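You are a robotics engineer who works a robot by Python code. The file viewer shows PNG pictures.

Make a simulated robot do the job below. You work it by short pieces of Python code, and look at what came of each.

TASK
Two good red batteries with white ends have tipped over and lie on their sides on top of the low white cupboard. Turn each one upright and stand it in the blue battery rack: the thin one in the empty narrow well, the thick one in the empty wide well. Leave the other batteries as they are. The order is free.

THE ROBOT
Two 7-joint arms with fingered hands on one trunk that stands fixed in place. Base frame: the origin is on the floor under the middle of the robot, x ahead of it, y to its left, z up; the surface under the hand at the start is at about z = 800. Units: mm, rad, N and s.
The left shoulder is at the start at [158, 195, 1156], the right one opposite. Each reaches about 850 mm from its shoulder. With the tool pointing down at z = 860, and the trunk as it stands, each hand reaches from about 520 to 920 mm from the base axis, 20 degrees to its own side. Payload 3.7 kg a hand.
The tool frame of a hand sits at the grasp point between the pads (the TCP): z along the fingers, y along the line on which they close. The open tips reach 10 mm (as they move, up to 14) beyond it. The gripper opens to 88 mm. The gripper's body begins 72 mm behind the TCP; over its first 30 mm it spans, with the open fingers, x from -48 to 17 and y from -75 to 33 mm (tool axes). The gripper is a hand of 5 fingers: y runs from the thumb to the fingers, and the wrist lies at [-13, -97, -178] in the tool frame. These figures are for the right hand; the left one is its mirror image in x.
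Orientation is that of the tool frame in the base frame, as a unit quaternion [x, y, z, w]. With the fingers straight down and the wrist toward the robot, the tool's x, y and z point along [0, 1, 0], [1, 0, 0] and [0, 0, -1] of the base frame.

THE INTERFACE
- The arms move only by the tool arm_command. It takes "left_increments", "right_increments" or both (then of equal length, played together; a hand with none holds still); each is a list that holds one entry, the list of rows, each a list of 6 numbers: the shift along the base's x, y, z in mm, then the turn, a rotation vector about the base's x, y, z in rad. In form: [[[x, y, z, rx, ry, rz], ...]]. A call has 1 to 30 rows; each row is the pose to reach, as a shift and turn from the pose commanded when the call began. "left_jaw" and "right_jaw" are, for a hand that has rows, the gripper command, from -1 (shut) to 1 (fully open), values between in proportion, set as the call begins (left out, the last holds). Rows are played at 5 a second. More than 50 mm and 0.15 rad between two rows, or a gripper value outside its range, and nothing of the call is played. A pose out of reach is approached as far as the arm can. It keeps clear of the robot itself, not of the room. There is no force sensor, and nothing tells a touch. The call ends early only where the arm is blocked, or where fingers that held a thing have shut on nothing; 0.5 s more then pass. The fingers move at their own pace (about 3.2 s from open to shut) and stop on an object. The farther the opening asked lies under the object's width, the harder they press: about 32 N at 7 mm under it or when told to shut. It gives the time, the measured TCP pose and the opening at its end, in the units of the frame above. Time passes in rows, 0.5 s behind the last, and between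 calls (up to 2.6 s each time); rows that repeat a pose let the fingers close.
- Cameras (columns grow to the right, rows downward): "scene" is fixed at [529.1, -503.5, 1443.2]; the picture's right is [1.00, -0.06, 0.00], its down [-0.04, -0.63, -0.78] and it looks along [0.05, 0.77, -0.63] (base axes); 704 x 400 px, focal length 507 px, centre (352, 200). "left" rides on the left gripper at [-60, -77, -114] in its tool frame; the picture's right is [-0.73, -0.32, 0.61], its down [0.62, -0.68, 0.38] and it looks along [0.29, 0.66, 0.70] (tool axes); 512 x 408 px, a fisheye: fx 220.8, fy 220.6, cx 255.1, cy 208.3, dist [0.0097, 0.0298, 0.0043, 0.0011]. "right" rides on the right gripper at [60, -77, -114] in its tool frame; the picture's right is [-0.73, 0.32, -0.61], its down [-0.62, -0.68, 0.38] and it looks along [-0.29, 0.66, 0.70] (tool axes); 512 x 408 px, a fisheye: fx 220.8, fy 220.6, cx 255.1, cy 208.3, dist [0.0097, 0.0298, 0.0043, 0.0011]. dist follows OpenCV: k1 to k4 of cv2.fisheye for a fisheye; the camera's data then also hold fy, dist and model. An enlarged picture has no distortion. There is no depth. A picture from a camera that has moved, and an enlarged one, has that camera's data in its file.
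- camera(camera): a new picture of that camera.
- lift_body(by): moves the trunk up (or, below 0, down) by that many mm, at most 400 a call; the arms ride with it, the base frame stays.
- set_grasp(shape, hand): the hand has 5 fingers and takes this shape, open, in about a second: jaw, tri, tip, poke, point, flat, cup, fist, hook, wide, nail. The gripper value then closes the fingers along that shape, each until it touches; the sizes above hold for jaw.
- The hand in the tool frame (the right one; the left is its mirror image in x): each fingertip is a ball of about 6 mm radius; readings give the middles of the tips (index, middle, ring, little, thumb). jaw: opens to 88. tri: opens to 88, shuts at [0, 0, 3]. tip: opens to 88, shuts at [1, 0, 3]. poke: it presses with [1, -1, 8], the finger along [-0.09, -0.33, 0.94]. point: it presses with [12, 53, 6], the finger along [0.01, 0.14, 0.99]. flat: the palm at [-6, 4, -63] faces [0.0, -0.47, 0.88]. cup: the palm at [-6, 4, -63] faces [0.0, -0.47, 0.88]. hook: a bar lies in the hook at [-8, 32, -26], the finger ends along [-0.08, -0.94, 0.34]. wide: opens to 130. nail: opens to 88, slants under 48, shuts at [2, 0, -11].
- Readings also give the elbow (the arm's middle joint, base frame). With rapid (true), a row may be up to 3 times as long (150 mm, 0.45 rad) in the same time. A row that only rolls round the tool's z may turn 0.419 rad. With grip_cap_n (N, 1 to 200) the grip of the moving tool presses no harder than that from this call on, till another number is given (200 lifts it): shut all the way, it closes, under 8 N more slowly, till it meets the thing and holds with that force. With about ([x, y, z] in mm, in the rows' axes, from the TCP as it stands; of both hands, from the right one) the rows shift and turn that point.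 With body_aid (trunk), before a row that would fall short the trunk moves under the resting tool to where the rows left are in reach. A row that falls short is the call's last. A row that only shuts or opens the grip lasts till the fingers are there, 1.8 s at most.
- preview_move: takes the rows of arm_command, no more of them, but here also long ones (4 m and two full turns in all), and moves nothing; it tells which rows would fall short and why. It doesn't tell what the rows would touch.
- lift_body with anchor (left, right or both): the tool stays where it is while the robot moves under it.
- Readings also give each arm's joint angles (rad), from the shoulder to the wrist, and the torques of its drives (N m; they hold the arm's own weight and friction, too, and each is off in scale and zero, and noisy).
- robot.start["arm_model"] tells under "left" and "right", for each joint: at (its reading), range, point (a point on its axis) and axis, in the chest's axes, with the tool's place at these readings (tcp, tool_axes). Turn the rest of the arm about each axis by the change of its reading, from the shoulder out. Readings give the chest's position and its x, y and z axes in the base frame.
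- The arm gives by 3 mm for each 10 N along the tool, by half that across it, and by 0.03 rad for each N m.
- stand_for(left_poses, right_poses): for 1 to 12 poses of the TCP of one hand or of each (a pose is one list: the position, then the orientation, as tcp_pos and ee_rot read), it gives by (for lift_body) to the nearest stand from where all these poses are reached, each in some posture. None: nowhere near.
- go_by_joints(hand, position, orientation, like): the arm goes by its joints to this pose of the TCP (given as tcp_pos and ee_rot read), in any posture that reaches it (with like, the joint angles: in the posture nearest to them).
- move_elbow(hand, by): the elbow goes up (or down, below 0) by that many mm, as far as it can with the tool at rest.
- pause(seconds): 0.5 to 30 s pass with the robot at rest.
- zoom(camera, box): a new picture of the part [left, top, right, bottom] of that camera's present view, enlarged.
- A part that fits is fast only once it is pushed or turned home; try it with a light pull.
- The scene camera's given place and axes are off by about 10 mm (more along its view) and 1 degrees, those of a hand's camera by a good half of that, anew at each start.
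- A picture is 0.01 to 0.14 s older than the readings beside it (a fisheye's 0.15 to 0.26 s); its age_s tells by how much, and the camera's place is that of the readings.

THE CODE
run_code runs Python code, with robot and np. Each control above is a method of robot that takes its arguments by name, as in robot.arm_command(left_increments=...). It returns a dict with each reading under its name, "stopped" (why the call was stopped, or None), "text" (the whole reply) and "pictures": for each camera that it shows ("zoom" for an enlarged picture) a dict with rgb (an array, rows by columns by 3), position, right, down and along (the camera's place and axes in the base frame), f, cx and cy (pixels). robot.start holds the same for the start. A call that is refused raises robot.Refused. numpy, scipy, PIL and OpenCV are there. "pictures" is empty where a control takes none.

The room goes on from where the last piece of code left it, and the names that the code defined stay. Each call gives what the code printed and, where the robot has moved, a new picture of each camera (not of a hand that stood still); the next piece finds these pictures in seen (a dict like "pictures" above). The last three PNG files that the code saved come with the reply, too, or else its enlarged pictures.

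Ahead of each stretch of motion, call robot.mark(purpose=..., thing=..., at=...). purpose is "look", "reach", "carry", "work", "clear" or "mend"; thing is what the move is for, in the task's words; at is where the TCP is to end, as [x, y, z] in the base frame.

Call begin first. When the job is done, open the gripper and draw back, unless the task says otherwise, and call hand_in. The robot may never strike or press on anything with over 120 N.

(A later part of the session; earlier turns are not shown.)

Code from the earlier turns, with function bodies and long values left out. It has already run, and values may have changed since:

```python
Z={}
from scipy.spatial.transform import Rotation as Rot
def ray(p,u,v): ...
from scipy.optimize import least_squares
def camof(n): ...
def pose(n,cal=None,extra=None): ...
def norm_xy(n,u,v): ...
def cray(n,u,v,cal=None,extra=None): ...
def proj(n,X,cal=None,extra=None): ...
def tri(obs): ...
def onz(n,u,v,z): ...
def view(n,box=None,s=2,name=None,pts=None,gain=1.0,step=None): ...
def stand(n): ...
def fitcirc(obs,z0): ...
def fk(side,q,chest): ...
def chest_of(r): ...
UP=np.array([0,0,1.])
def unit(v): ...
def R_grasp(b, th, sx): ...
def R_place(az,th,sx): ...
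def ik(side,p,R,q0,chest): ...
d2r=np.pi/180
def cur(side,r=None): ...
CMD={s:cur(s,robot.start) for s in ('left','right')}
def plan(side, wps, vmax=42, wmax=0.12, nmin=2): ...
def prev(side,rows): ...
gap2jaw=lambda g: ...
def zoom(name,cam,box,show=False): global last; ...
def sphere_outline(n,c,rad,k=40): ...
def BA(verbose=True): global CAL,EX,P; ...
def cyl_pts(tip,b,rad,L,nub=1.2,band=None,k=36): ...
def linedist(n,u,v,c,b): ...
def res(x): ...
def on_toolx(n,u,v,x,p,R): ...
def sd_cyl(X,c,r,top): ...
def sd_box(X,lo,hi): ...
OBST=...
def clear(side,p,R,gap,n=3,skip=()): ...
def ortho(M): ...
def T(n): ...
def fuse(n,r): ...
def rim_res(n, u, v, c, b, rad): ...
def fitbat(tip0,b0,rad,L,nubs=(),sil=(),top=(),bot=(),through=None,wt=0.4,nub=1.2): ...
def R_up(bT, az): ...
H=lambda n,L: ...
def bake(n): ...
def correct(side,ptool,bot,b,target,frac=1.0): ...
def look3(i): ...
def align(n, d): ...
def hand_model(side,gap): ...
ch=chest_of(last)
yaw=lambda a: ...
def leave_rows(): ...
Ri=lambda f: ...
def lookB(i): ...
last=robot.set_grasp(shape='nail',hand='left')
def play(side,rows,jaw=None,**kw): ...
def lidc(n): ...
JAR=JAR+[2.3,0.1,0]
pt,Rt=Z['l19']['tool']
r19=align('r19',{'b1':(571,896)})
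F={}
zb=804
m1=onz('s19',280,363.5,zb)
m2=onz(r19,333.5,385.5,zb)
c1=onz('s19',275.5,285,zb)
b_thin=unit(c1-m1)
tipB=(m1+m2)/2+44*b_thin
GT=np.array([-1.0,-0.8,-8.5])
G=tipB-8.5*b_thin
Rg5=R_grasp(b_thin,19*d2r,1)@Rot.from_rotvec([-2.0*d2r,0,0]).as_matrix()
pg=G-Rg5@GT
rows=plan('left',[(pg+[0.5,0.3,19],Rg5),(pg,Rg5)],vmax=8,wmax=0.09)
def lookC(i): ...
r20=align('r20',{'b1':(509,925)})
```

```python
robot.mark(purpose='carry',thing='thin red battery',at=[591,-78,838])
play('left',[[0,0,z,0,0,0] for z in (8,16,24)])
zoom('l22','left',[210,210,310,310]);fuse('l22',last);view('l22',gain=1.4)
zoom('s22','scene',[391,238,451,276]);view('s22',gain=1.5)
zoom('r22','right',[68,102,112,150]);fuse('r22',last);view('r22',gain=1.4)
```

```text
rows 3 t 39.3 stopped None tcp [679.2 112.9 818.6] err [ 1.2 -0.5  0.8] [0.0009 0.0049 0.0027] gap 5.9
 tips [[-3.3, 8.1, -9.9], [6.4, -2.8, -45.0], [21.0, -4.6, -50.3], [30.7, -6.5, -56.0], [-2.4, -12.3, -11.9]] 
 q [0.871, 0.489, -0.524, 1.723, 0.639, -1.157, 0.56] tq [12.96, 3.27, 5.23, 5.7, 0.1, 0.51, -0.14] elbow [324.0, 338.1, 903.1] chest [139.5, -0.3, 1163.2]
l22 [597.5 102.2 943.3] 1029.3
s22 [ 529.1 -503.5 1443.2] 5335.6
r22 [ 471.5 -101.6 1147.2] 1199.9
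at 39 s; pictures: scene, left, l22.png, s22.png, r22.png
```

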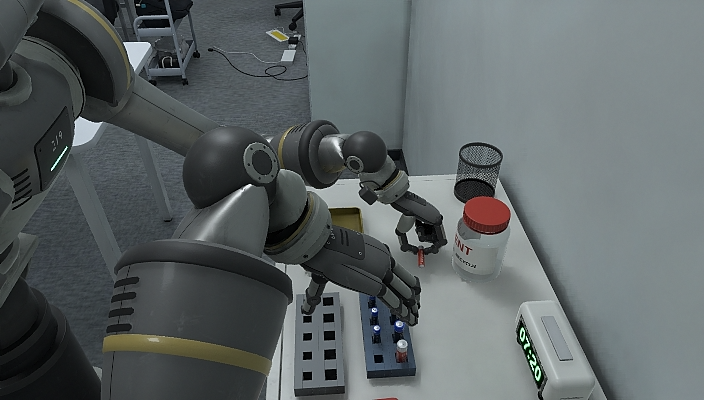

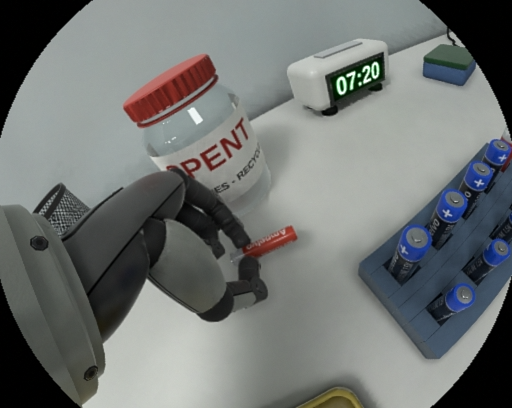

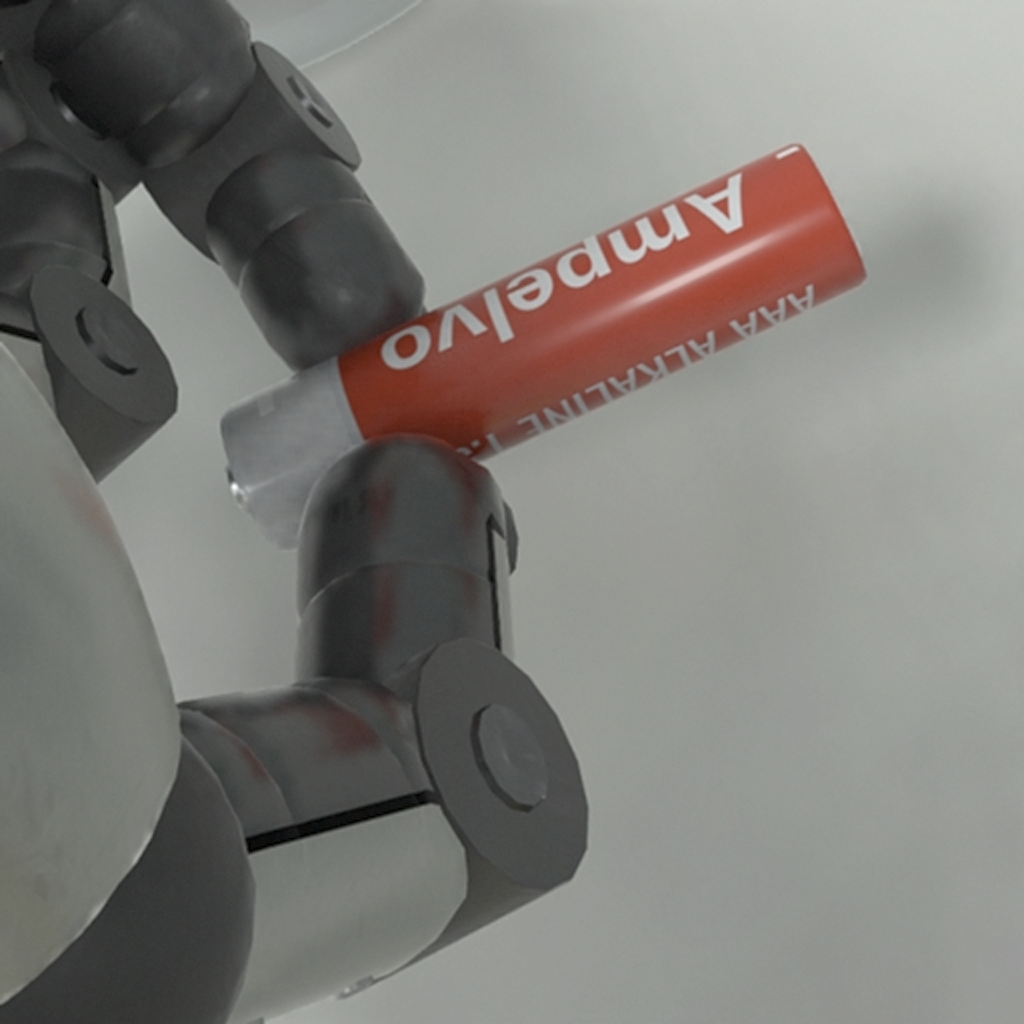

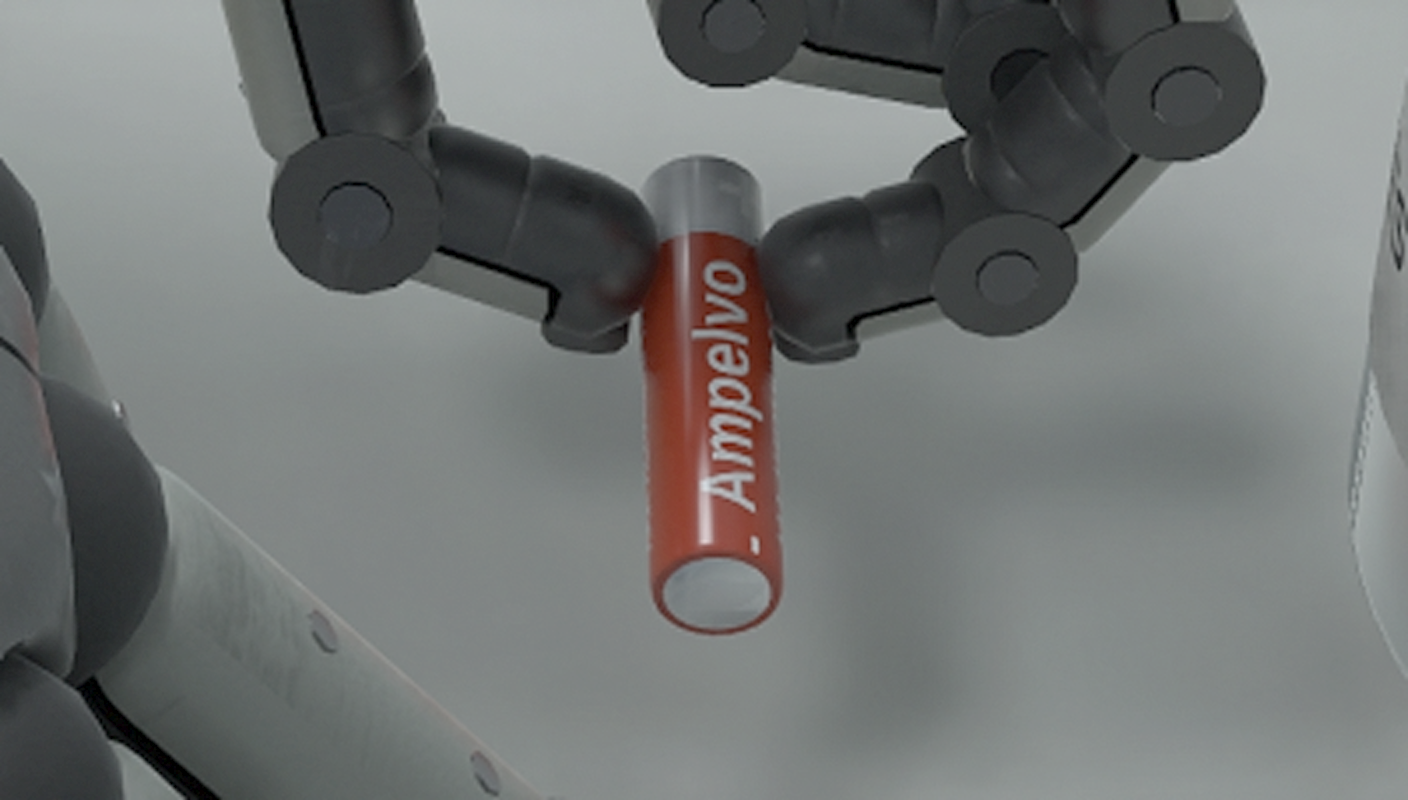

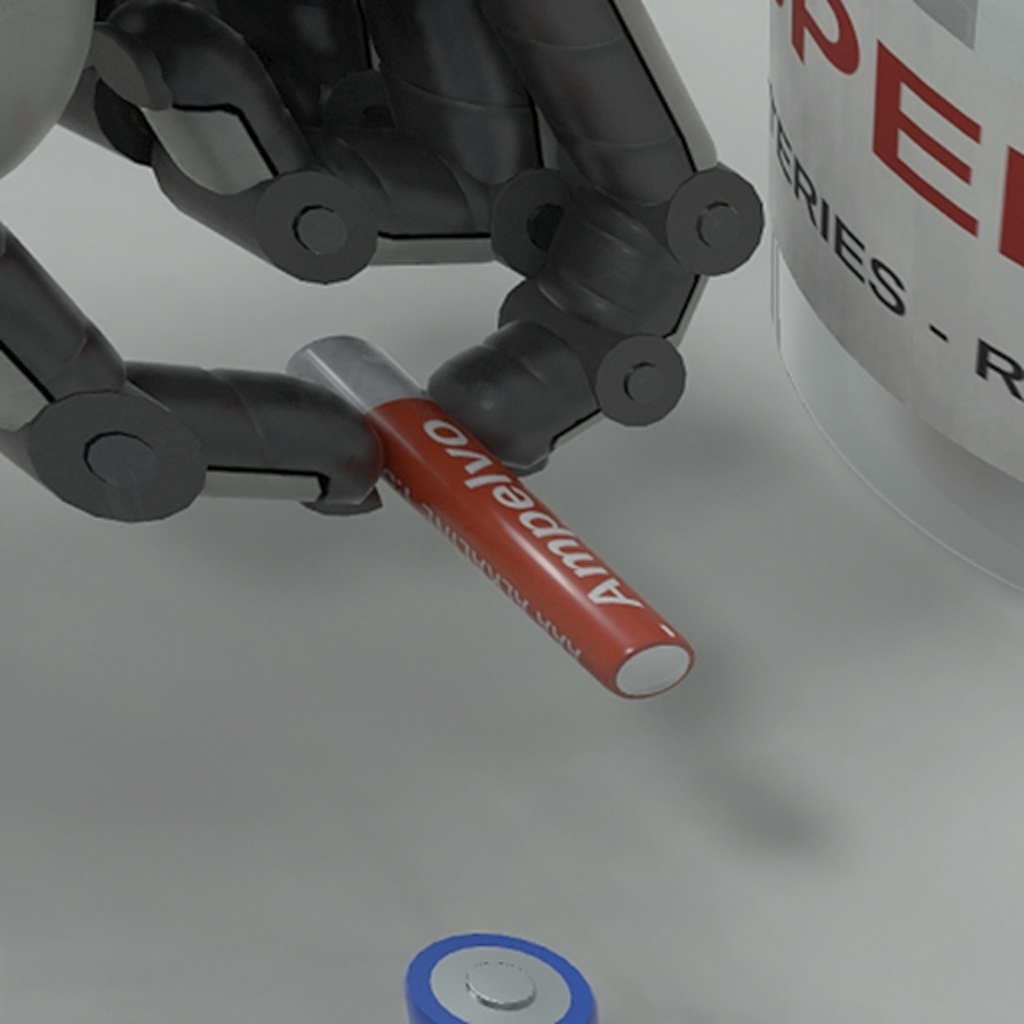

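```python
pt,Rt=Z['l22']['tool']
r22=align('r22',{'b1':(501,985)})
for nm,a,b_,c in [('iDIP',(1008,277),(646,383),(311,103)),('tIP',(355,217),(120,459),(512,757)),('o',(725,278),(446,434),(405,347)),('mark',(756,546),(667,631),(787,152))]:
    X,e=tri(H('s22',[a])+H(r22,[b_])+H('l22',[c]));print(nm,X,(Rt.T@(X-pt)).round(1),e)
m,e=tri(H('s22',[(716,593)])+H(r22,[(653,670)]));print(m,e)
tB,bB=fitbat(m+44*b_thin,b_thin,5.1,44.2,nubs=H('l22',[(235,490)]),sil=H('s22',[(643,340),(648,480),(651,580),(776,380),(780,490),(783,580)])+H(r22,[(540,499),(688,642),(420,520),(617,692)])+H('l22',[(337,357),(560,255),(797,143),(500,451),(700,360),(864,281)]),bot=H('s22',[(716,636),(715,553)])+H('l22',[(838,208)])+H(r22,[(665,692)]),through=m)
tipT=Rt.T@(tB-pt);bT=Rt.T@bB;print(tB,bB,tipT,bT,np.degrees(np.arcsin(-bT[2])))
zoom('s22c','scene',[335,150,415,215]);view('s22c',gain=1.7)
print(proj('right0',Z['l22']['position']))
zoom('r22c','right',[0,60,90,150]);fuse('r22c',last);view('r22c',gain=1.5)
```

```text
r22 nudge [ 0.135 -0.543 -0.03   0.001  0.     0.001] rms 0.09
iDIP [700.  107.3 832.6] [ -7.2  21.4 -11.9] [0.2, 0.4, 0.2]
tIP [648.2 115.5 835.5] [ -6.6 -30.8 -16.8] [0.1, 0.2, 0.1]
o [677.7 110.  831.7] [ -7.   -1.  -11.7] [0.2, 0.4, 0.3]
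mark [675.1  81.7 830.3] [-33.4  -0.4  -1.1] [0.1, 0.2, 0.1]
[672.   80.6 826.4] [0.1, 0.1]
fit res [-0.23  0.1  -0.14 -0.02  0.08  0.2   0.27  0.09 -0.08  0.16 -0.06  0.6  -0.38  0.12 -0.04 -0.   -0.07  0.09 -0.04  0.07 -0.04 -0.07  0.31  0.27 -0.04  0.14]
[678.1945432  124.95936885 827.96931836] [0.13035434 0.99020087 0.05009965] [  8.27076497  -2.37654112 -13.05812196] [ 0.92830319  0.01645357 -0.37145993] 21.805682876075615
s22c [ 529.1 -503.5 1443.2] 3119.3
[[40.83974491 87.16871017]]
r22c [ 471.5 -101.6 1147.2] 282.0
at 39 s; pictures: s22c.png, r22c.png
```

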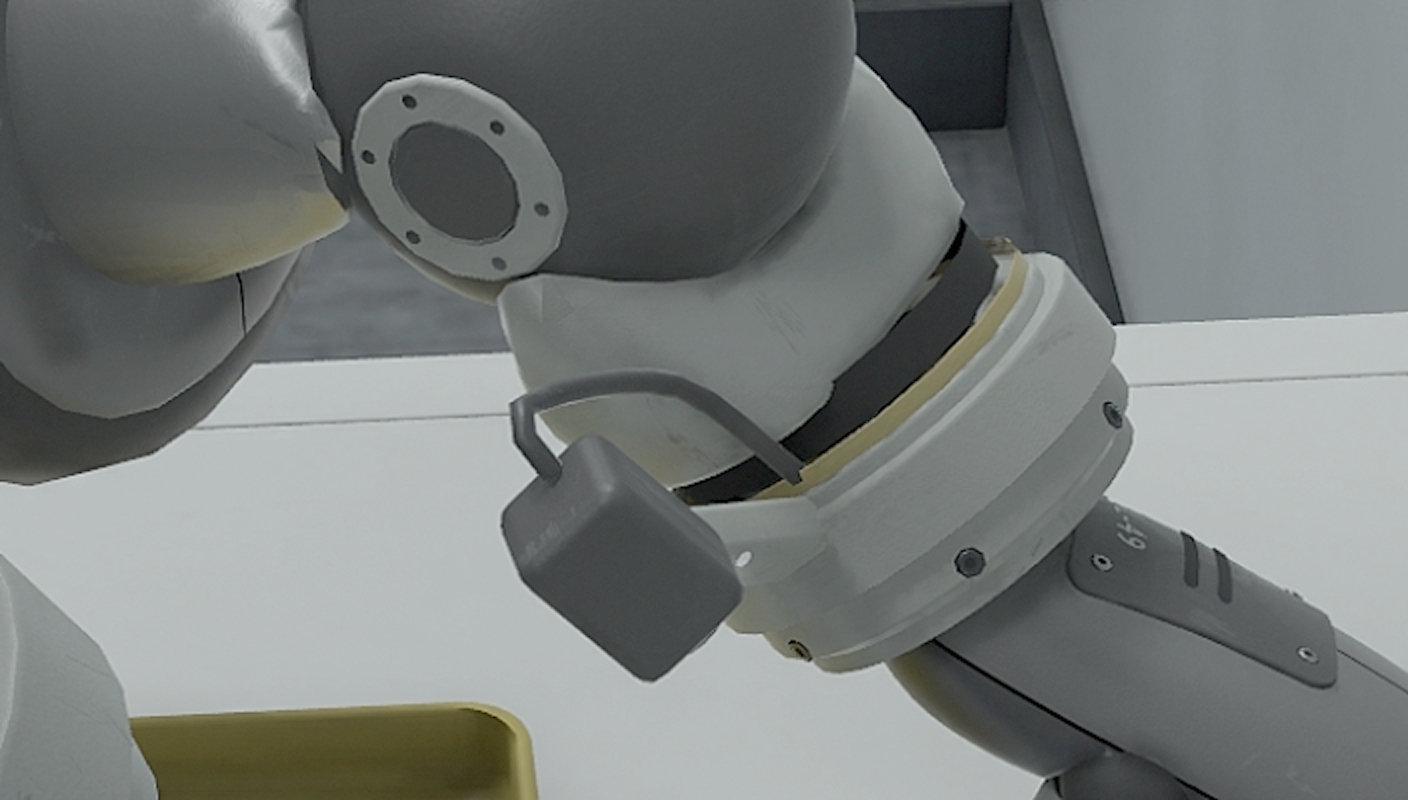

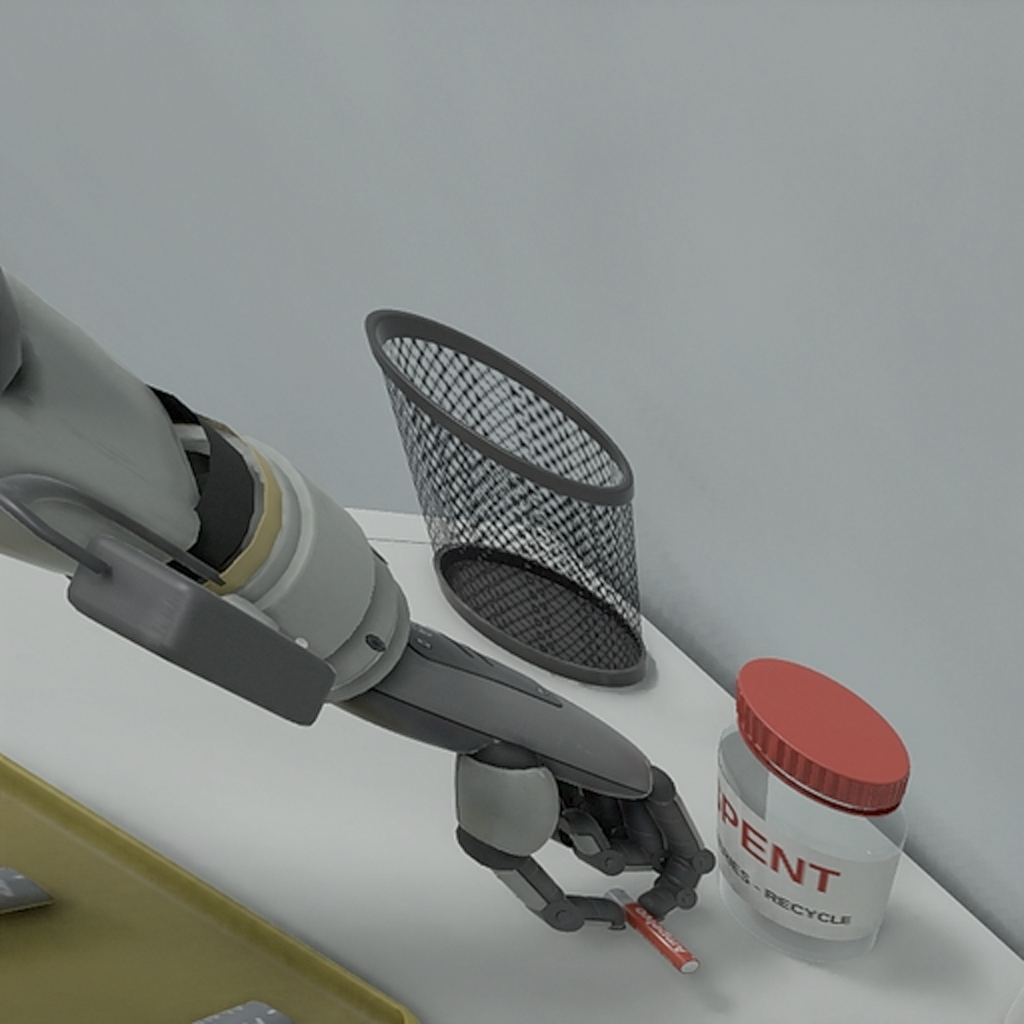

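```python
oc,Rc_=pose('l22')
for a,b_ in [((650,680),(310,726)),((742,592),(336,672)),((522,578),(150,650)),((503,520),(68,595)),((592,436),(100,538))]:
    X,e=tri(H('s22c',[a])+H('r22c',[b_]));print(((X-oc)@Rc_).round(1),e)
ot,Rct=pose(T('l22'))
BOX=ot+np.array([[x,y,z] for x in(-11,11) for y in (-11,11) for z in(-30,0)])@Rct.T
view('s22c',gain=1.7,pts=proj('s22c',pt+BOX@Rt.T))
def hand_model(side,gap):
    h=gap/2+5;I=lambda a,b:float(a+(b-a)*(h-10)/7)
    ch=[([[-7,24.5,-66],[-3.5,I(34,42),-30],[-2,I(22,31),-12.5],[-2.5,I(8,17),-10.3]],[7.5,8,8,7.3]),
        ([[7,27.5,-67],[8.5,26,-26],[8,2.6,-26.7],[8,-3,-39]],[7.3,7.3,7,6]),
        ([[22,24,-64],[21.5,17,-32],[21,0,-32],[21,-6,-46]],[7,7.3,7,6]),
        ([[36,17,-63],[33,11,-40],[31.5,-1,-39],[31,-7,-52]],[6.5,7,6.5,6]),
        ([[-2,-35,-75],[-1,I(-35,-38),-44],[0,I(-31,-37),-16.5],[-2,I(-12,-17.5),-11.8]],[16,10,9,7.8]),
        ([[37,8,-68],[35,-35,-90]],[11,12]),
        ([[-55,-80,-120],[-20,-72,-128]],[9,9]),
        ([[13,-55,-122],[13,-97,-178]],[42,50])]
    pts=list(BOX);rs=[0]*8;ids=[6]*8
    for j,(c,r) in enumerate(ch):
        c=np.array(c,float)
        for i in range(len(c)-1):
            for t in np.linspace(0,1,8):pts.append(c[i]*(1-t)+c[i+1]*t);rs.append(r[i]*(1-t)+r[i+1]*t);ids.append(j)
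    return np.array(pts),np.array(rs),np.array(ids)
OBST['top']=lambda X:sd_box(X,[424,-700,0],[860,370,799.5])
Wn=np.mean([P[k] for k in ['n00','n01','n10','n11']],0);Ww=np.mean([P[k] for k in ['w00','w01','w10','w11']],0);print(Wn,Ww,P['a4'])
botT=tipT-44.2*bT
q0=np.array(last['left_joint angles'])
for az in (25,30,35,40,45,50):
    Rp=R_up(bT,az*d2r);pp=Wn+[0,0,-14]-Rp@botT
    q,e=ik('left',pp,Rp,q0,ch)
    print(az,pp.round(),q.round(2),round(e,1),clear('left',pp,Rp,10,5),fk('left',q,ch)[2][[3,5]].round().tolist())
```

```text
[  5.6   0.8 -10.8] [0.7, 0.7]
[-6.1 -9.3 -9.7] [1.1, 1.1]
[  2.5   5.5 -31. ] [0.3, 0.3]
[ -6.   11.  -33.5] [0.0, 0.0]
[-18.2   3.3 -30.7] [0.8, 0.8]
[583.11195849 -84.25375729 818.40279542] [615.08466826 -84.33020619 818.38910667] [583.30833992 -52.10332022 846.98041633]
25 [592. -83. 836.] [ 1.    0.23 -1.4   1.86 -0.56 -1.29  0.  ] 0.0 [(4.5, 'top', 'cam'), (5.9, 'a4', 'thumb'), (10.5, 'rack', 'index'), (11.0, 'tester', 'index'), (16.0, 'red', 'index')] [[357.0, 241.0, 891.0], [405.0, -63.0, 912.0]]
30 [592. -82. 836.] [ 1.03  0.19 -1.43  1.82 -0.57 -1.39  0.05] 0.0 [(4.5, 'top', 'cam'), (8.2, 'a4', 'thumb'), (10.5, 'rack', 'index'), (11.0, 'tester', 'index'), (14.9, 'red', 'index')] [[364.0, 227.0, 894.0], [404.0, -78.0, 912.0]]
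35 [592. -81. 836.] [ 1.05  0.14 -1.46  1.78 -0.57 -1.5   0.1 ] 0.0 [(4.5, 'top', 'cam'), (10.3, 'a4', 'thumb'), (10.5, 'rack', 'index'), (11.1, 'tester', 'index'), (13.5, 'red', 'index')] [[370.0, 213.0, 898.0], [404.0, -94.0, 912.0]]
40 [592. -80. 836.] [ 1.08  0.1  -1.48  1.73 -0.56 -1.59  0.15] 0.0 [(4.5, 'top', 'cam'), (10.5, 'rack', 'index'), (11.2, 'tester', 'index'), (12.0, 'red', 'index'), (12.3, 'a4', 'thumb')] [[377.0, 198.0, 903.0], [406.0, -109.0, 912.0]]
45 [591. -80. 836.] [ 1.11  0.05 -1.51  1.67 -0.55 -1.68  0.2 ] 0.0 [(4.5, 'top', 'cam'), (10.3, 'red', 'index'), (10.5, 'rack', 'index'), (11.5, 'tester', 'index'), (14.1, 'a4', 'thumb')] [[384.0, 183.0, 910.0], [409.0, -125.0, 912.0]]
50 [591. -79. 836.] [ 1.14  0.01 -1.53  1.62 -0.52 -1.77  0.25] 0.0 [(4.5, 'top', 'cam'), (8.4, 'red', 'index'), (10.5, 'rack', 'index'), (11.8, 'tester', 'index'), (14.4, 'grey', 'cam')] [[390.0, 168.0, 916.0], [413.0, -140.0, 912.0]]
at 39 s; pictures: s22c.png
```

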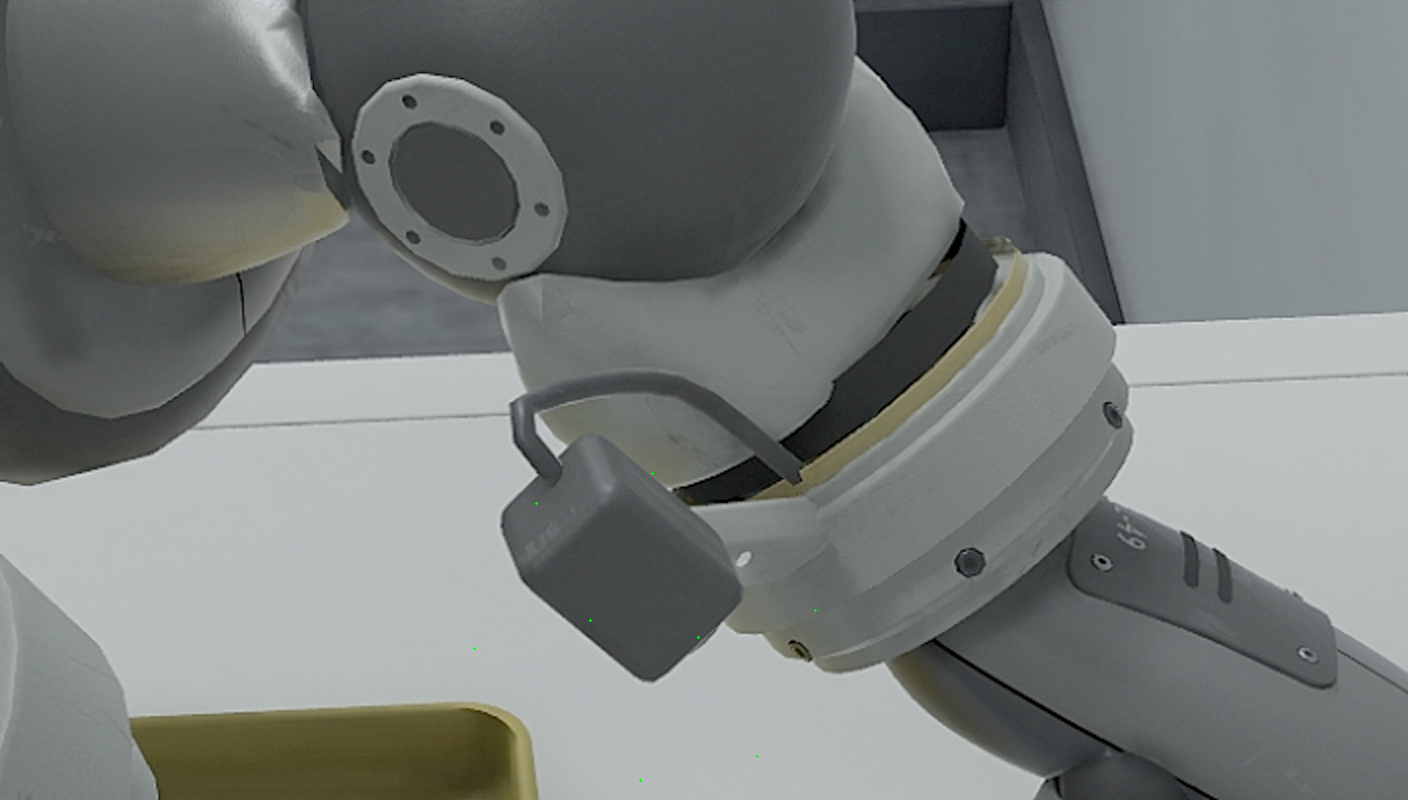

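```python
Rp=R_up(bT,38*d2r);ph=Wn+[0,0,9]-Rp@botT
pc,Rc=CMD['left'];rv=Rot.from_matrix(Rp@Rc.T).as_rotvec();Ri=lambda f:Rot.from_rotvec(rv*f).as_matrix()@Rc
rows=plan('left',[([662,78,880],Ri(.27)),([630,8,903],Ri(.65)),([ph[0]+9,ph[1]+24,903],Ri(.95)),([ph[0]+.5,ph[1]+2,884],Rp),(ph,Rp)],vmax=27,wmax=0.135)
q=q0
for r in rows:
    pp=pc+r[:3];RR=Rot.from_rotvec(r[3:]).as_matrix()@Rc;B=pp+np.array([botT,(botT+tipT)/2])@RR.T
    q,e=ik('left',pp,RR,q,ch)
    print(pp.round(),B[0].round(),round(min(f(B).min() for f in OBST.values())-5),clear('left',pp,RR,10,2),fk('left',q,ch)[2][[3,5]].round().tolist())
prev('left',rows)
```

```text
[676. 110. 827.] [669.  78. 833.] 28 [(13.7, 'jar', 'index'), (30.8, 'top', 'thumb')] [[326.0, 339.0, 905.0], [581.0, 186.0, 989.0]]
[673. 103. 844.] [664.  71. 847.] 37 [(17.5, 'jar', 'index'), (47.8, 'top', 'thumb')] [[334.0, 338.0, 910.0], [573.0, 169.0, 1007.0]]
[669.  93. 864.] [658.  61. 863.] 35 [(25.9, 'jar', 'index'), (50.1, 'b1', 'thumb')] [[344.0, 335.0, 916.0], [561.0, 147.0, 1027.0]]
[664.  81. 877.] [652.  51. 872.] 30 [(38.5, 'jar', 'middle'), (46.4, 'b1', 'thumb')] [[353.0, 330.0, 920.0], [549.0, 123.0, 1040.0]]
[658.  69. 885.] [645.  40. 877.] 27 [(42.6, 'b1', 'thumb'), (51.9, 'jar', 'middle')] [[361.0, 323.0, 923.0], [536.0, 99.0, 1045.0]]
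[652.  56. 892.] [638.  28. 879.] 28 [(41.7, 'b1', 'thumb'), (55.5, 'b2', 'thumb')] [[369.0, 315.0, 926.0], [522.0, 75.0, 1047.0]]
[645.  41. 898.] [631.  16. 881.] 24 [(44.3, 'b1', 'thumb'), (50.2, 'b2', 'thumb')] [[377.0, 304.0, 928.0], [507.0, 50.0, 1046.0]]
[638.  26. 901.] [624.   3. 882.] 24 [(47.6, 'b1', 'thumb'), (47.8, 'b2', 'thumb')] [[385.0, 293.0, 930.0], [491.0, 26.0, 1042.0]]
[631.  10. 903.] [617. -10. 880.] 22 [(47.9, 'b2', 'thumb'), (52.0, 'b1', 'thumb')] [[391.0, 281.0, 932.0], [476.0, 3.0, 1034.0]]
[624.  -5. 903.] [611. -22. 878.] 19 [(48.1, 'b2', 'thumb'), (48.1, 'b3', 'thumb')] [[397.0, 270.0, 934.0], [461.0, -19.0, 1024.0]]
[617. -20. 903.] [605. -33. 875.] 19 [(46.7, 'b3', 'thumb'), (49.3, 'b4', 'index')] [[402.0, 258.0, 936.0], [447.0, -38.0, 1012.0]]
[610. -36. 903.] [598. -46. 873.] 18 [(46.4, 'b4', 'index'), (48.8, 'b3', 'thumb')] [[407.0, 244.0, 938.0], [433.0, -58.0, 1000.0]]
[601. -57. 903.] [591. -63. 872.] 21 [(46.0, 'red', 'index'), (47.8, 'b4', 'index')] [[412.0, 225.0, 940.0], [417.0, -80.0, 987.0]]
[593. -77. 889.] [584. -81. 857.] 19 [(33.6, 'red', 'index'), (39.7, 'a4', 'thumb')] [[410.0, 208.0, 937.0], [406.0, -99.0, 965.0]]
[592. -80. 869.] [583. -84. 837.] 12 [(19.3, 'red', 'index'), (24.3, 'a4', 'thumb')] [[405.0, 205.0, 930.0], [405.0, -103.0, 945.0]]
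[592. -81. 859.] [583. -84. 827.] 2 [(14.1, 'red', 'index'), (17.4, 'a4', 'thumb')] [[402.0, 205.0, 928.0], [405.0, -103.0, 935.0]]
every row is in reach
left fingertips at the last pose, as now bent (base frame): [[590.0, -93.0, 861.0], [560.0, -102.0, 883.0], [558.0, -101.0, 898.0], [557.0, -100.0, 910.0], [576.0, -79.0, 862.0]]
at 39 s; pictures: scene
```

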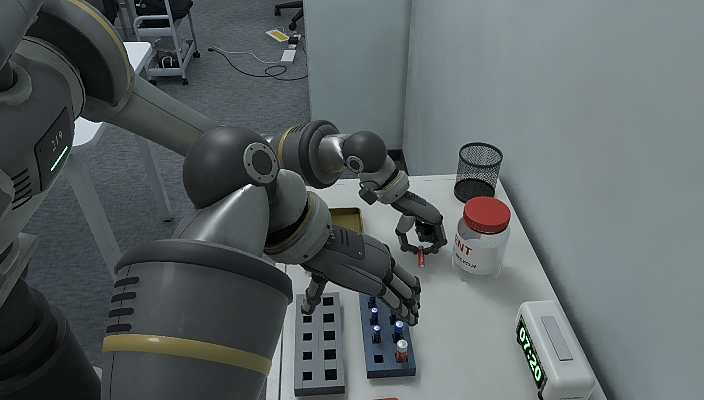

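```python
robot.mark(purpose='carry',thing='thin red battery',at=[592,-81,836])
play('left',rows)
def lookD(i):
    zoom(f'l{i}','left',[222,190,342,310]);fuse(f'l{i}',last);view(f'l{i}',gain=1.5)
    zoom(f's{i}','scene',[340,320,425,382]);view(f's{i}',gain=1.5)
    zoom(f'r{i}','right',[100,190,170,260]);fuse(f'r{i}',last);view(f'r{i}',gain=1.5)
lookD(23)
```

```text
rows 16 t 42.8 stopped None tcp [594.  -80.9 860.4] err [ 2.2 -0.2  1.3] [-0.0058 -0.0044  0.0042] gap 5.9
 tips [[-3.3, 8.1, -9.9], [6.4, -2.8, -45.0], [21.0, -4.6, -50.3], [30.7, -6.5, -56.0], [-2.4, -12.3, -11.9]] 
 q [1.199, 0.119, -1.55, 1.794, -0.459, -1.642, 0.183] tq [11.23, -4.69, 5.49, 4.99, -0.77, 0.03, -0.05] elbow [402.4, 206.1, 928.5] chest [139.7, -0.3, 1163.1]
l23 [ 446.8 -100.8  844.4] 840.6
s23 [ 529.1 -503.5 1443.2] 3270.2
r23 [ 471.5 -101.6 1147.2] 1155.0
at 43 s; pictures: scene, left, l23.png, s23.png, r23.png
```

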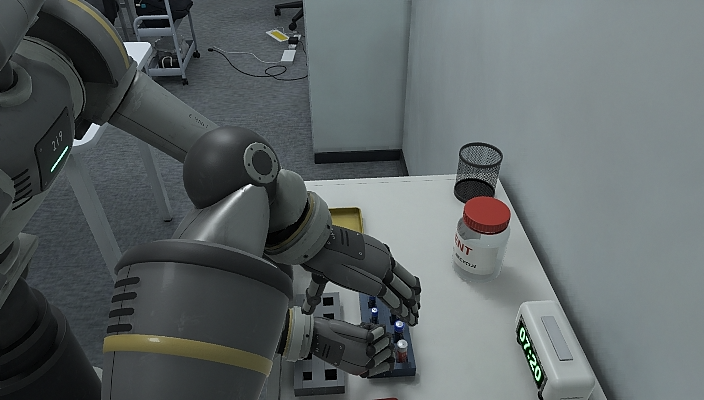

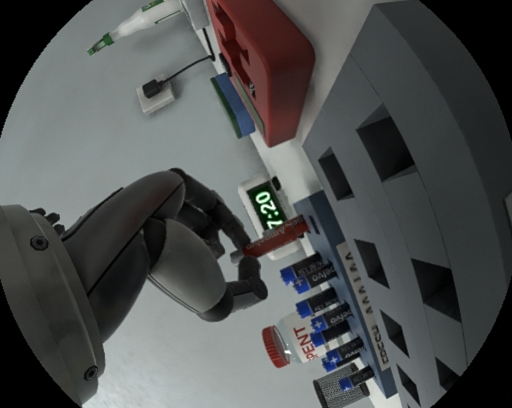

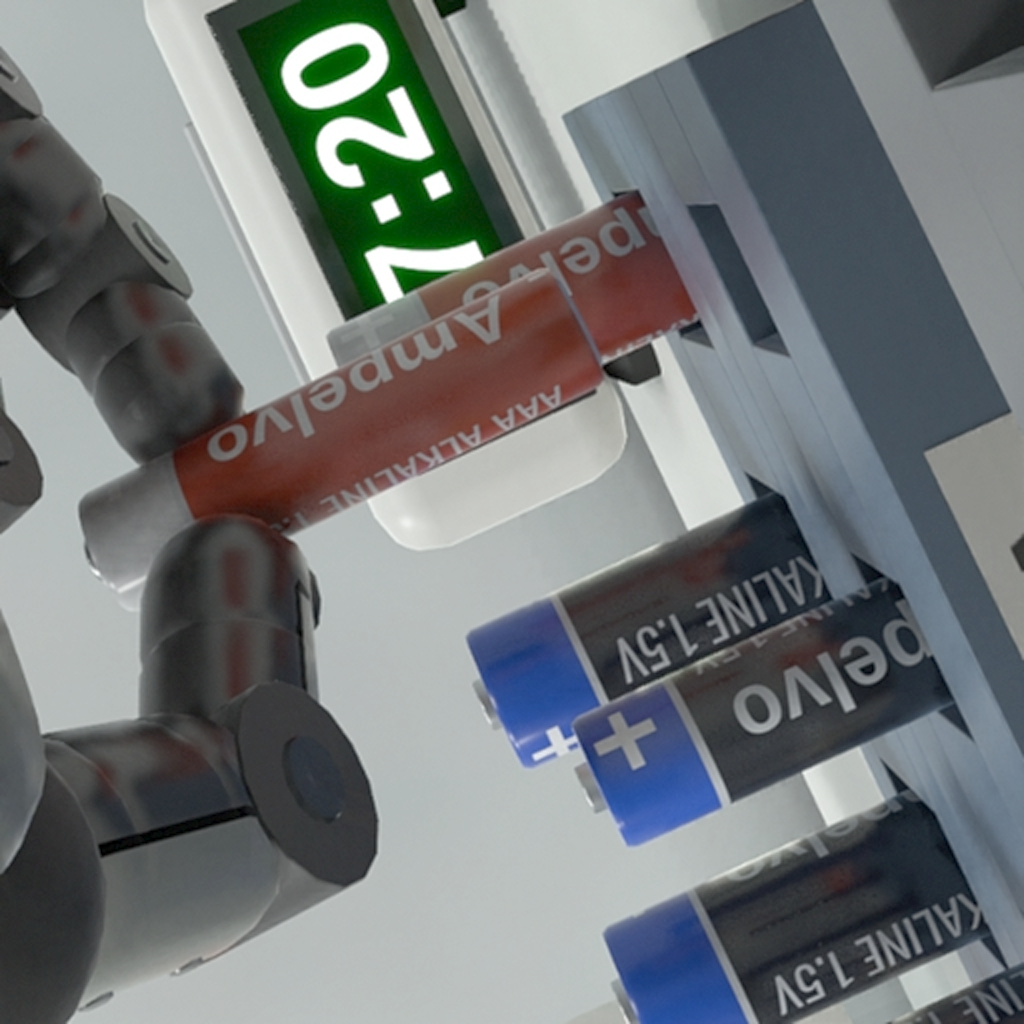

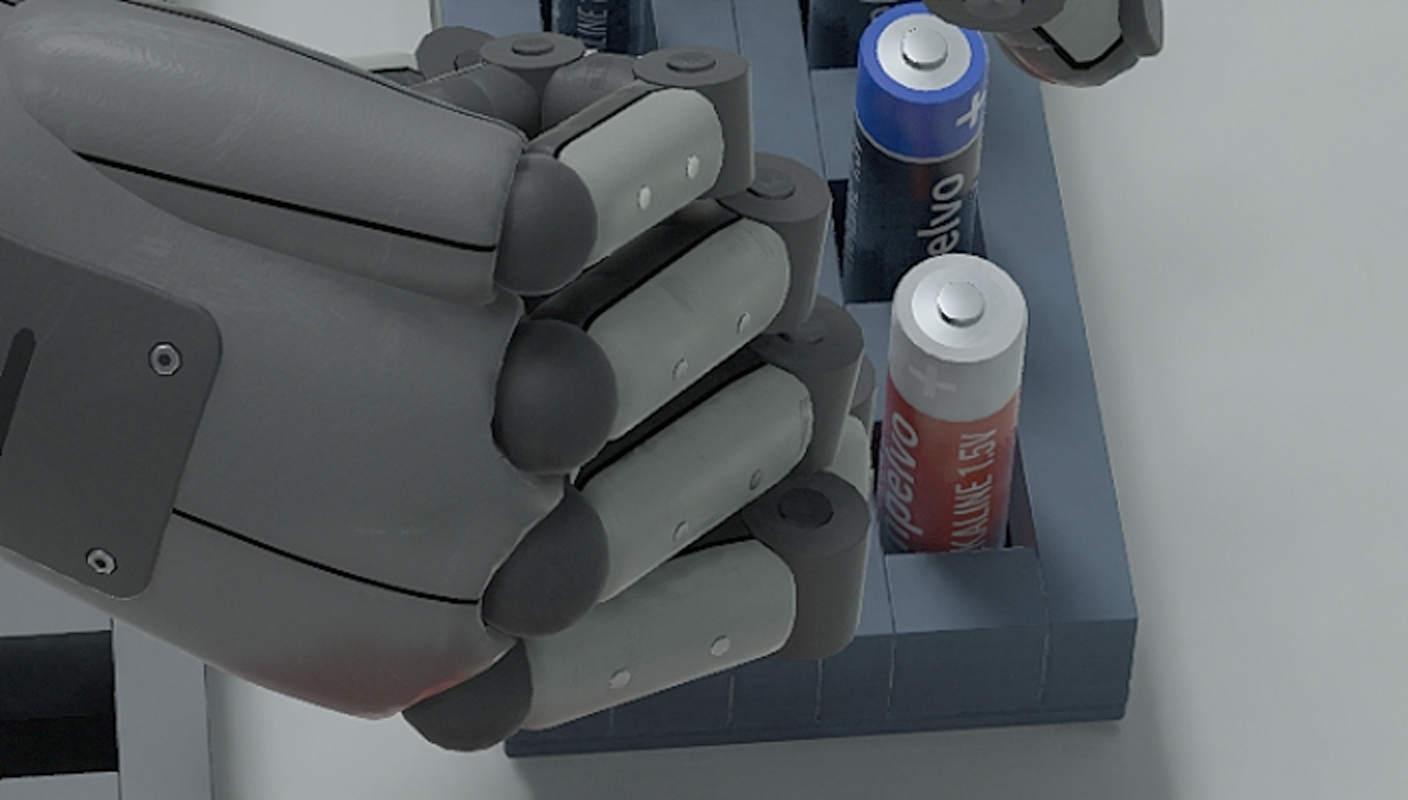

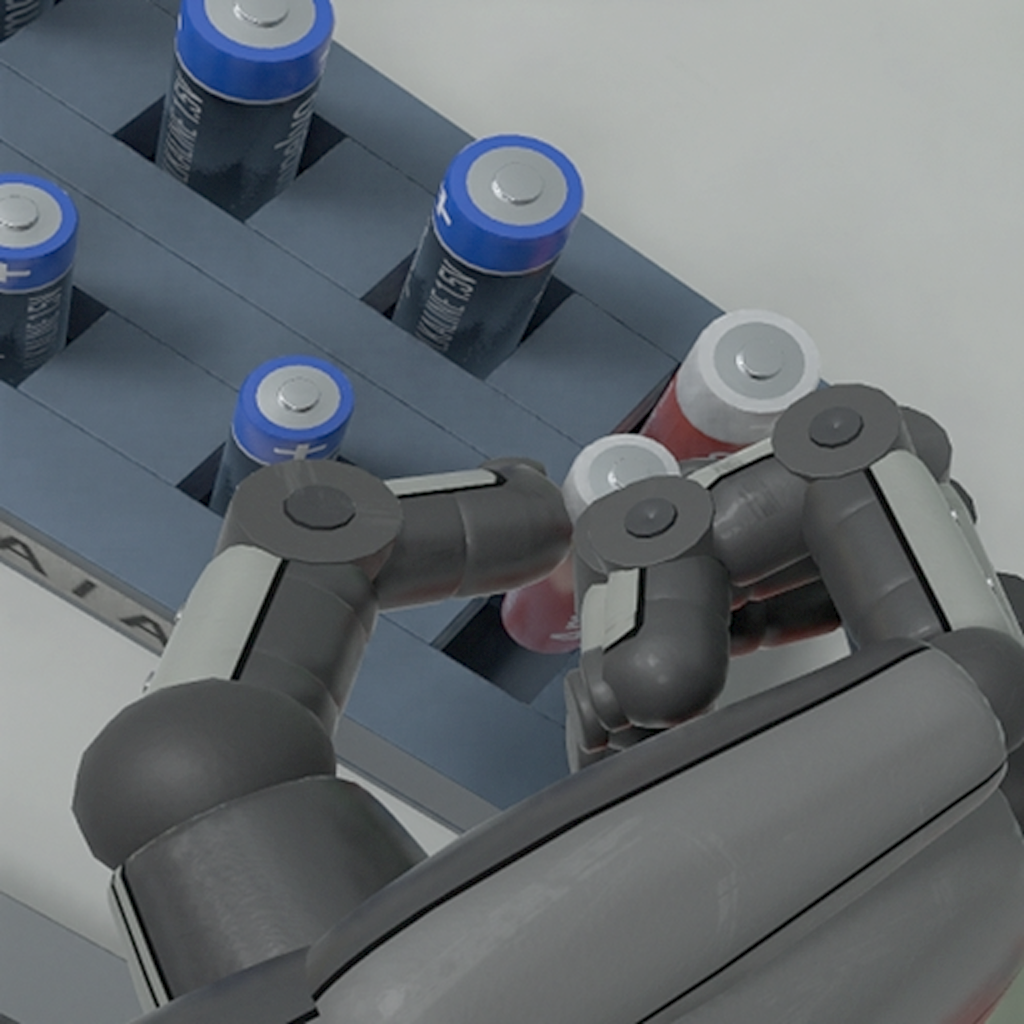

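```python
def lookE(i):
    zoom(f'l{i}z','left',[280,192,340,258]);fuse(f'l{i}z',last);view(f'l{i}z',gain=1.7)
    zoom(f'r{i}z','right',[116,212,156,252]);fuse(f'r{i}z',last);view(f'r{i}z',gain=1.7)
lookE(23)
for n in ('l23z','r23z','l23','r23'):
    print(n,{k:tuple((proj(n,P[k])[0]*2).round().astype(int).tolist()) for k in ['A','B','n00','n10','n11','n01','w00','w01','a4','b4']})
```

```text
l23z [ 446.8 -100.8  844.4] 1608.2
r23z [ 471.5 -101.6 1147.2] 1910.0
l23z {'A': (372, 107), 'B': (159, 198), 'n00': (440, 380), 'n10': (382, 379), 'n11': (509, 647), 'n01': (578, 669), 'w00': (302, 346), 'w01': (445, 646), 'a4': (187, 1504), 'b4': (0, 1341)}
r23z {'A': (482, 918), 'B': (1058, 250), 'n00': (457, 704), 'n10': (576, 572), 'n11': (421, 472), 'n01': (297, 606), 'w00': (750, 413), 'w01': (564, 289), 'a4': (77, 190), 'b4': (436, -161)}
l23 {'A': (641, 71), 'B': (530, 119), 'n00': (677, 214), 'n10': (646, 214), 'n11': (712, 354), 'n01': (748, 366), 'w00': (604, 196), 'w01': (679, 353), 'a4': (544, 802), 'b4': (447, 717)}
r23 {'A': (545, 830), 'B': (893, 426), 'n00': (529, 701), 'n10': (602, 621), 'n11': (508, 560), 'n01': (433, 641), 'w00': (707, 525), 'w01': (595, 450), 'a4': (300, 390), 'b4': (517, 178)}
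at 43 s; pictures: l23z.png, r23z.png
```

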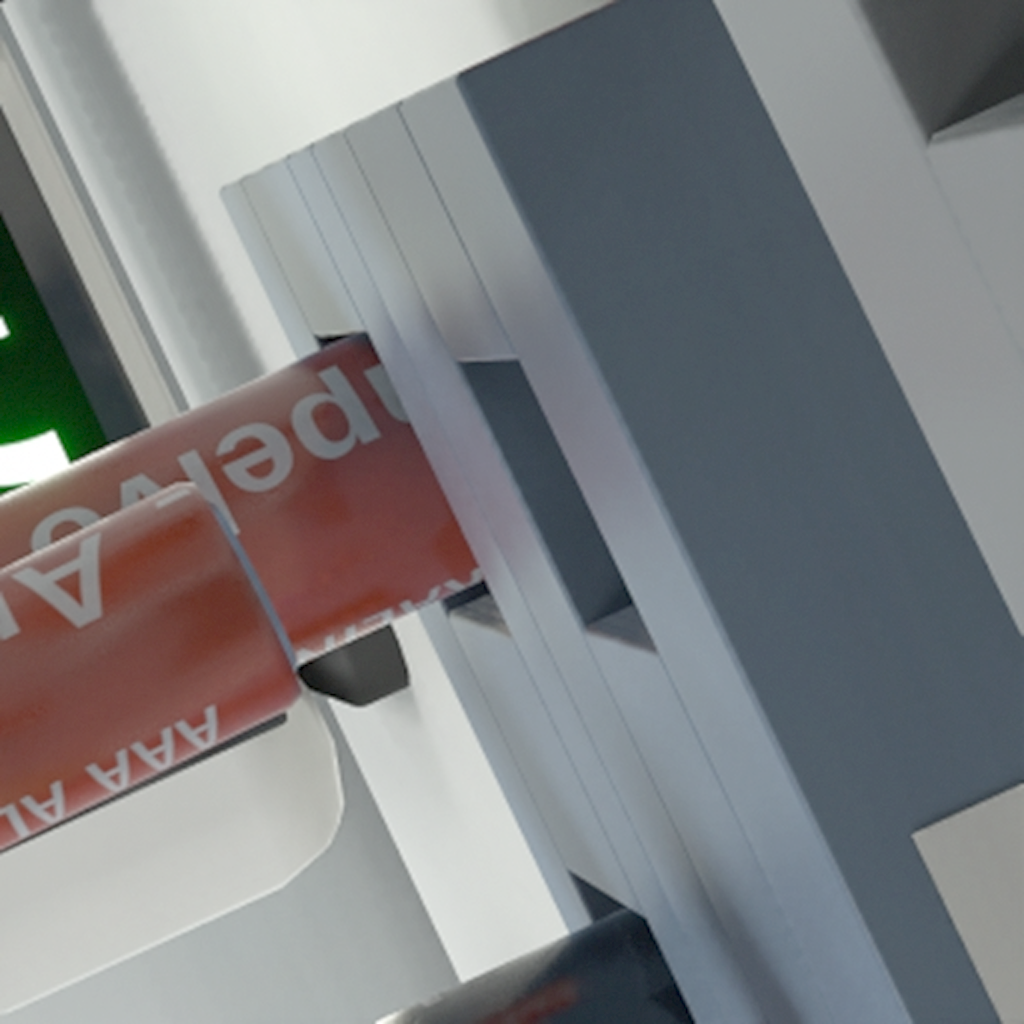

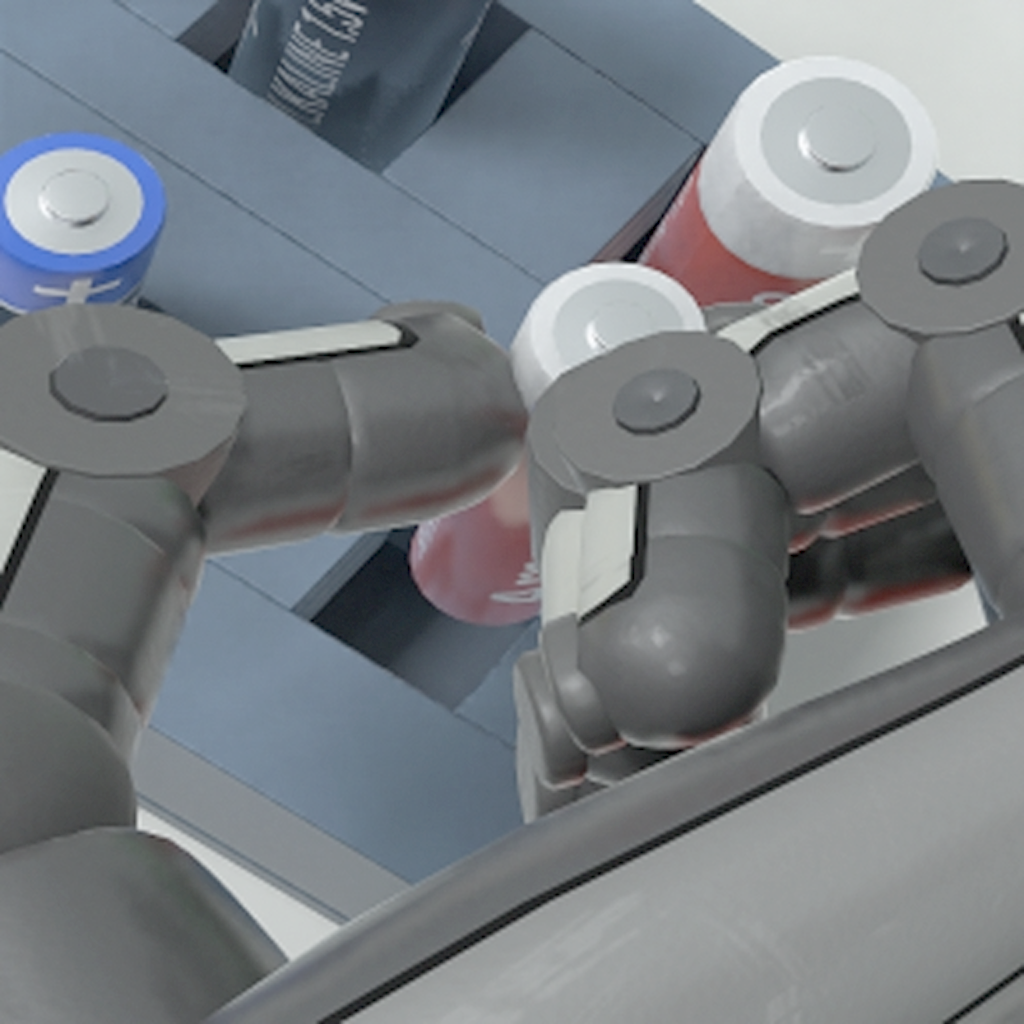

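```python
def align2(D,sig=(1.5,.003)):
    def res(e):
        r=[(proj(n,P[k],extra=e)[0]*2-uv)/2.0 for n,d in D.items() for k,uv in d.items()]
        return np.r_[np.concatenate(r),e/np.repeat(sig,3)]
    s=least_squares(res,np.zeros(6),x_scale=[1,1,1,.002,.002,.002]);e=s.x;out=[]
    for n in D:
        m=n+'x';Z[m]=dict(Z[n]);R=ortho(np.array([Z[n]['right'],Z[n]['down'],Z[n]['along']]).T);Z[m]['position']=Z[n]['position']+R@e[:3]
        Z[m]['right'],Z[m]['down'],Z[m]['along']=(R@Rot.from_rotvec(e[3:]).as_matrix()).T;out.append(m)
    print(list(D),'nudge',e.round(3),'res px',(2*s.fun[:-6]).round(0));return out
lz,lw=align2({'l23z':{'A':(457,75),'B':(220,187),'n00':(519,358),'n10':(455,359),'n11':(583,629),'n01':(658,654),'w00':(367,331),'w01':(512,635)},'l23':{'A':(686,55),'B':(563,114)}})
rz,rw=align2({'r23z':{'n00':(453,713),'n01':(292,612),'a4':(75,195),'w11':(703,146)},'r23':{'a4':(298,393),'b4':(517,182),'n00':(527,706),'n01':(431,645)}},(.8,.002))
t_,b_=fitbat(Wn+[0,0,55],UP,5.1,44.2,nubs=H(rz,[(616,329)])+H(lw,[(92,561)]),
  sil=H(lw,[(172,452),(300,388),(440,317),(303,529),(440,466),(590,394)])+H(lz,[(5,567),(160,489),(5,851),(283,720)])+H(rz,[(412,545)]),
  top=H(rz,[(617,262)]),bot=H(lz,[(250,580),(222,520),(290,660)])+H(rz,[(490,626),(440,610),(411,565)]))
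print('tip',t_,'axis',b_,'foot-well',t_-44.2*b_-Wn)
# cross-check: in-hand pose carried over through the aligned hand camera
o,Rcam=pose(lz);ot,Rct=pose(T('l23z'));Rt=Rcam@Rct.T;pt=o-Rt@ot
print('tool',pt,'foot-well',pt+Rt@botT-Wn,'axis',Rt@bT)
print(proj(T('l23'),[tipT,botT])*2,proj(T('l22'),[tipT,botT])*2)
view(rz,pts=proj(rz,cyl_pts(t_,b_,5.1,44.2)),gain=1.7);view(lw,pts=proj(lw,cyl_pts(t_,b_,5.1,44.2)),gain=1.5)
```

```text
['l23z', 'l23'] nudge [-2.073  1.654  1.343  0.005 -0.006 -0.003] res px [-0.  2. -2. -2.  1. -0.  1.  1.  0.  2.  1. -3.  2. -1.  1. -1. -1.  1. -3. -1.]
['r23z', 'r23'] nudge [-0.142 -0.224  0.43   0.002 -0.    -0.001] res px [ 0. -1.  2.  1. -1.  1. -2.  1.  0.  0. -1. -1.  1. -1. -0.  0.]
fit res [-0.14 -0.17 -0.07 -0.03  0.04  0.13  0.05  0.09  0.2  -0.11  0.19  0.29  0.23  0.27  0.11  0.3  -0.08  0.2  -0.05 -0.11  0.07  0.02 -0.09  0.02]
tip [585.05177969 -84.6874091  875.12515082] axis [0.04240377 0.03239509 0.99857522] foot-well [ 0.06557444 -1.86551463 12.58533048]
tool [595.7518377  -81.20424611 863.00920715] foot-well [ 4.1802194  -0.74168439 12.85393336] axis [-0.00797573  0.00728033  0.99994169]
[[ 93.09029311 559.41689994]
 [577.28608769 332.32089682]] [[239.21391708 489.08707484]
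 [832.10320016 211.01199036]]
at 43 s; pictures: r23zx.png, l23x.png
```

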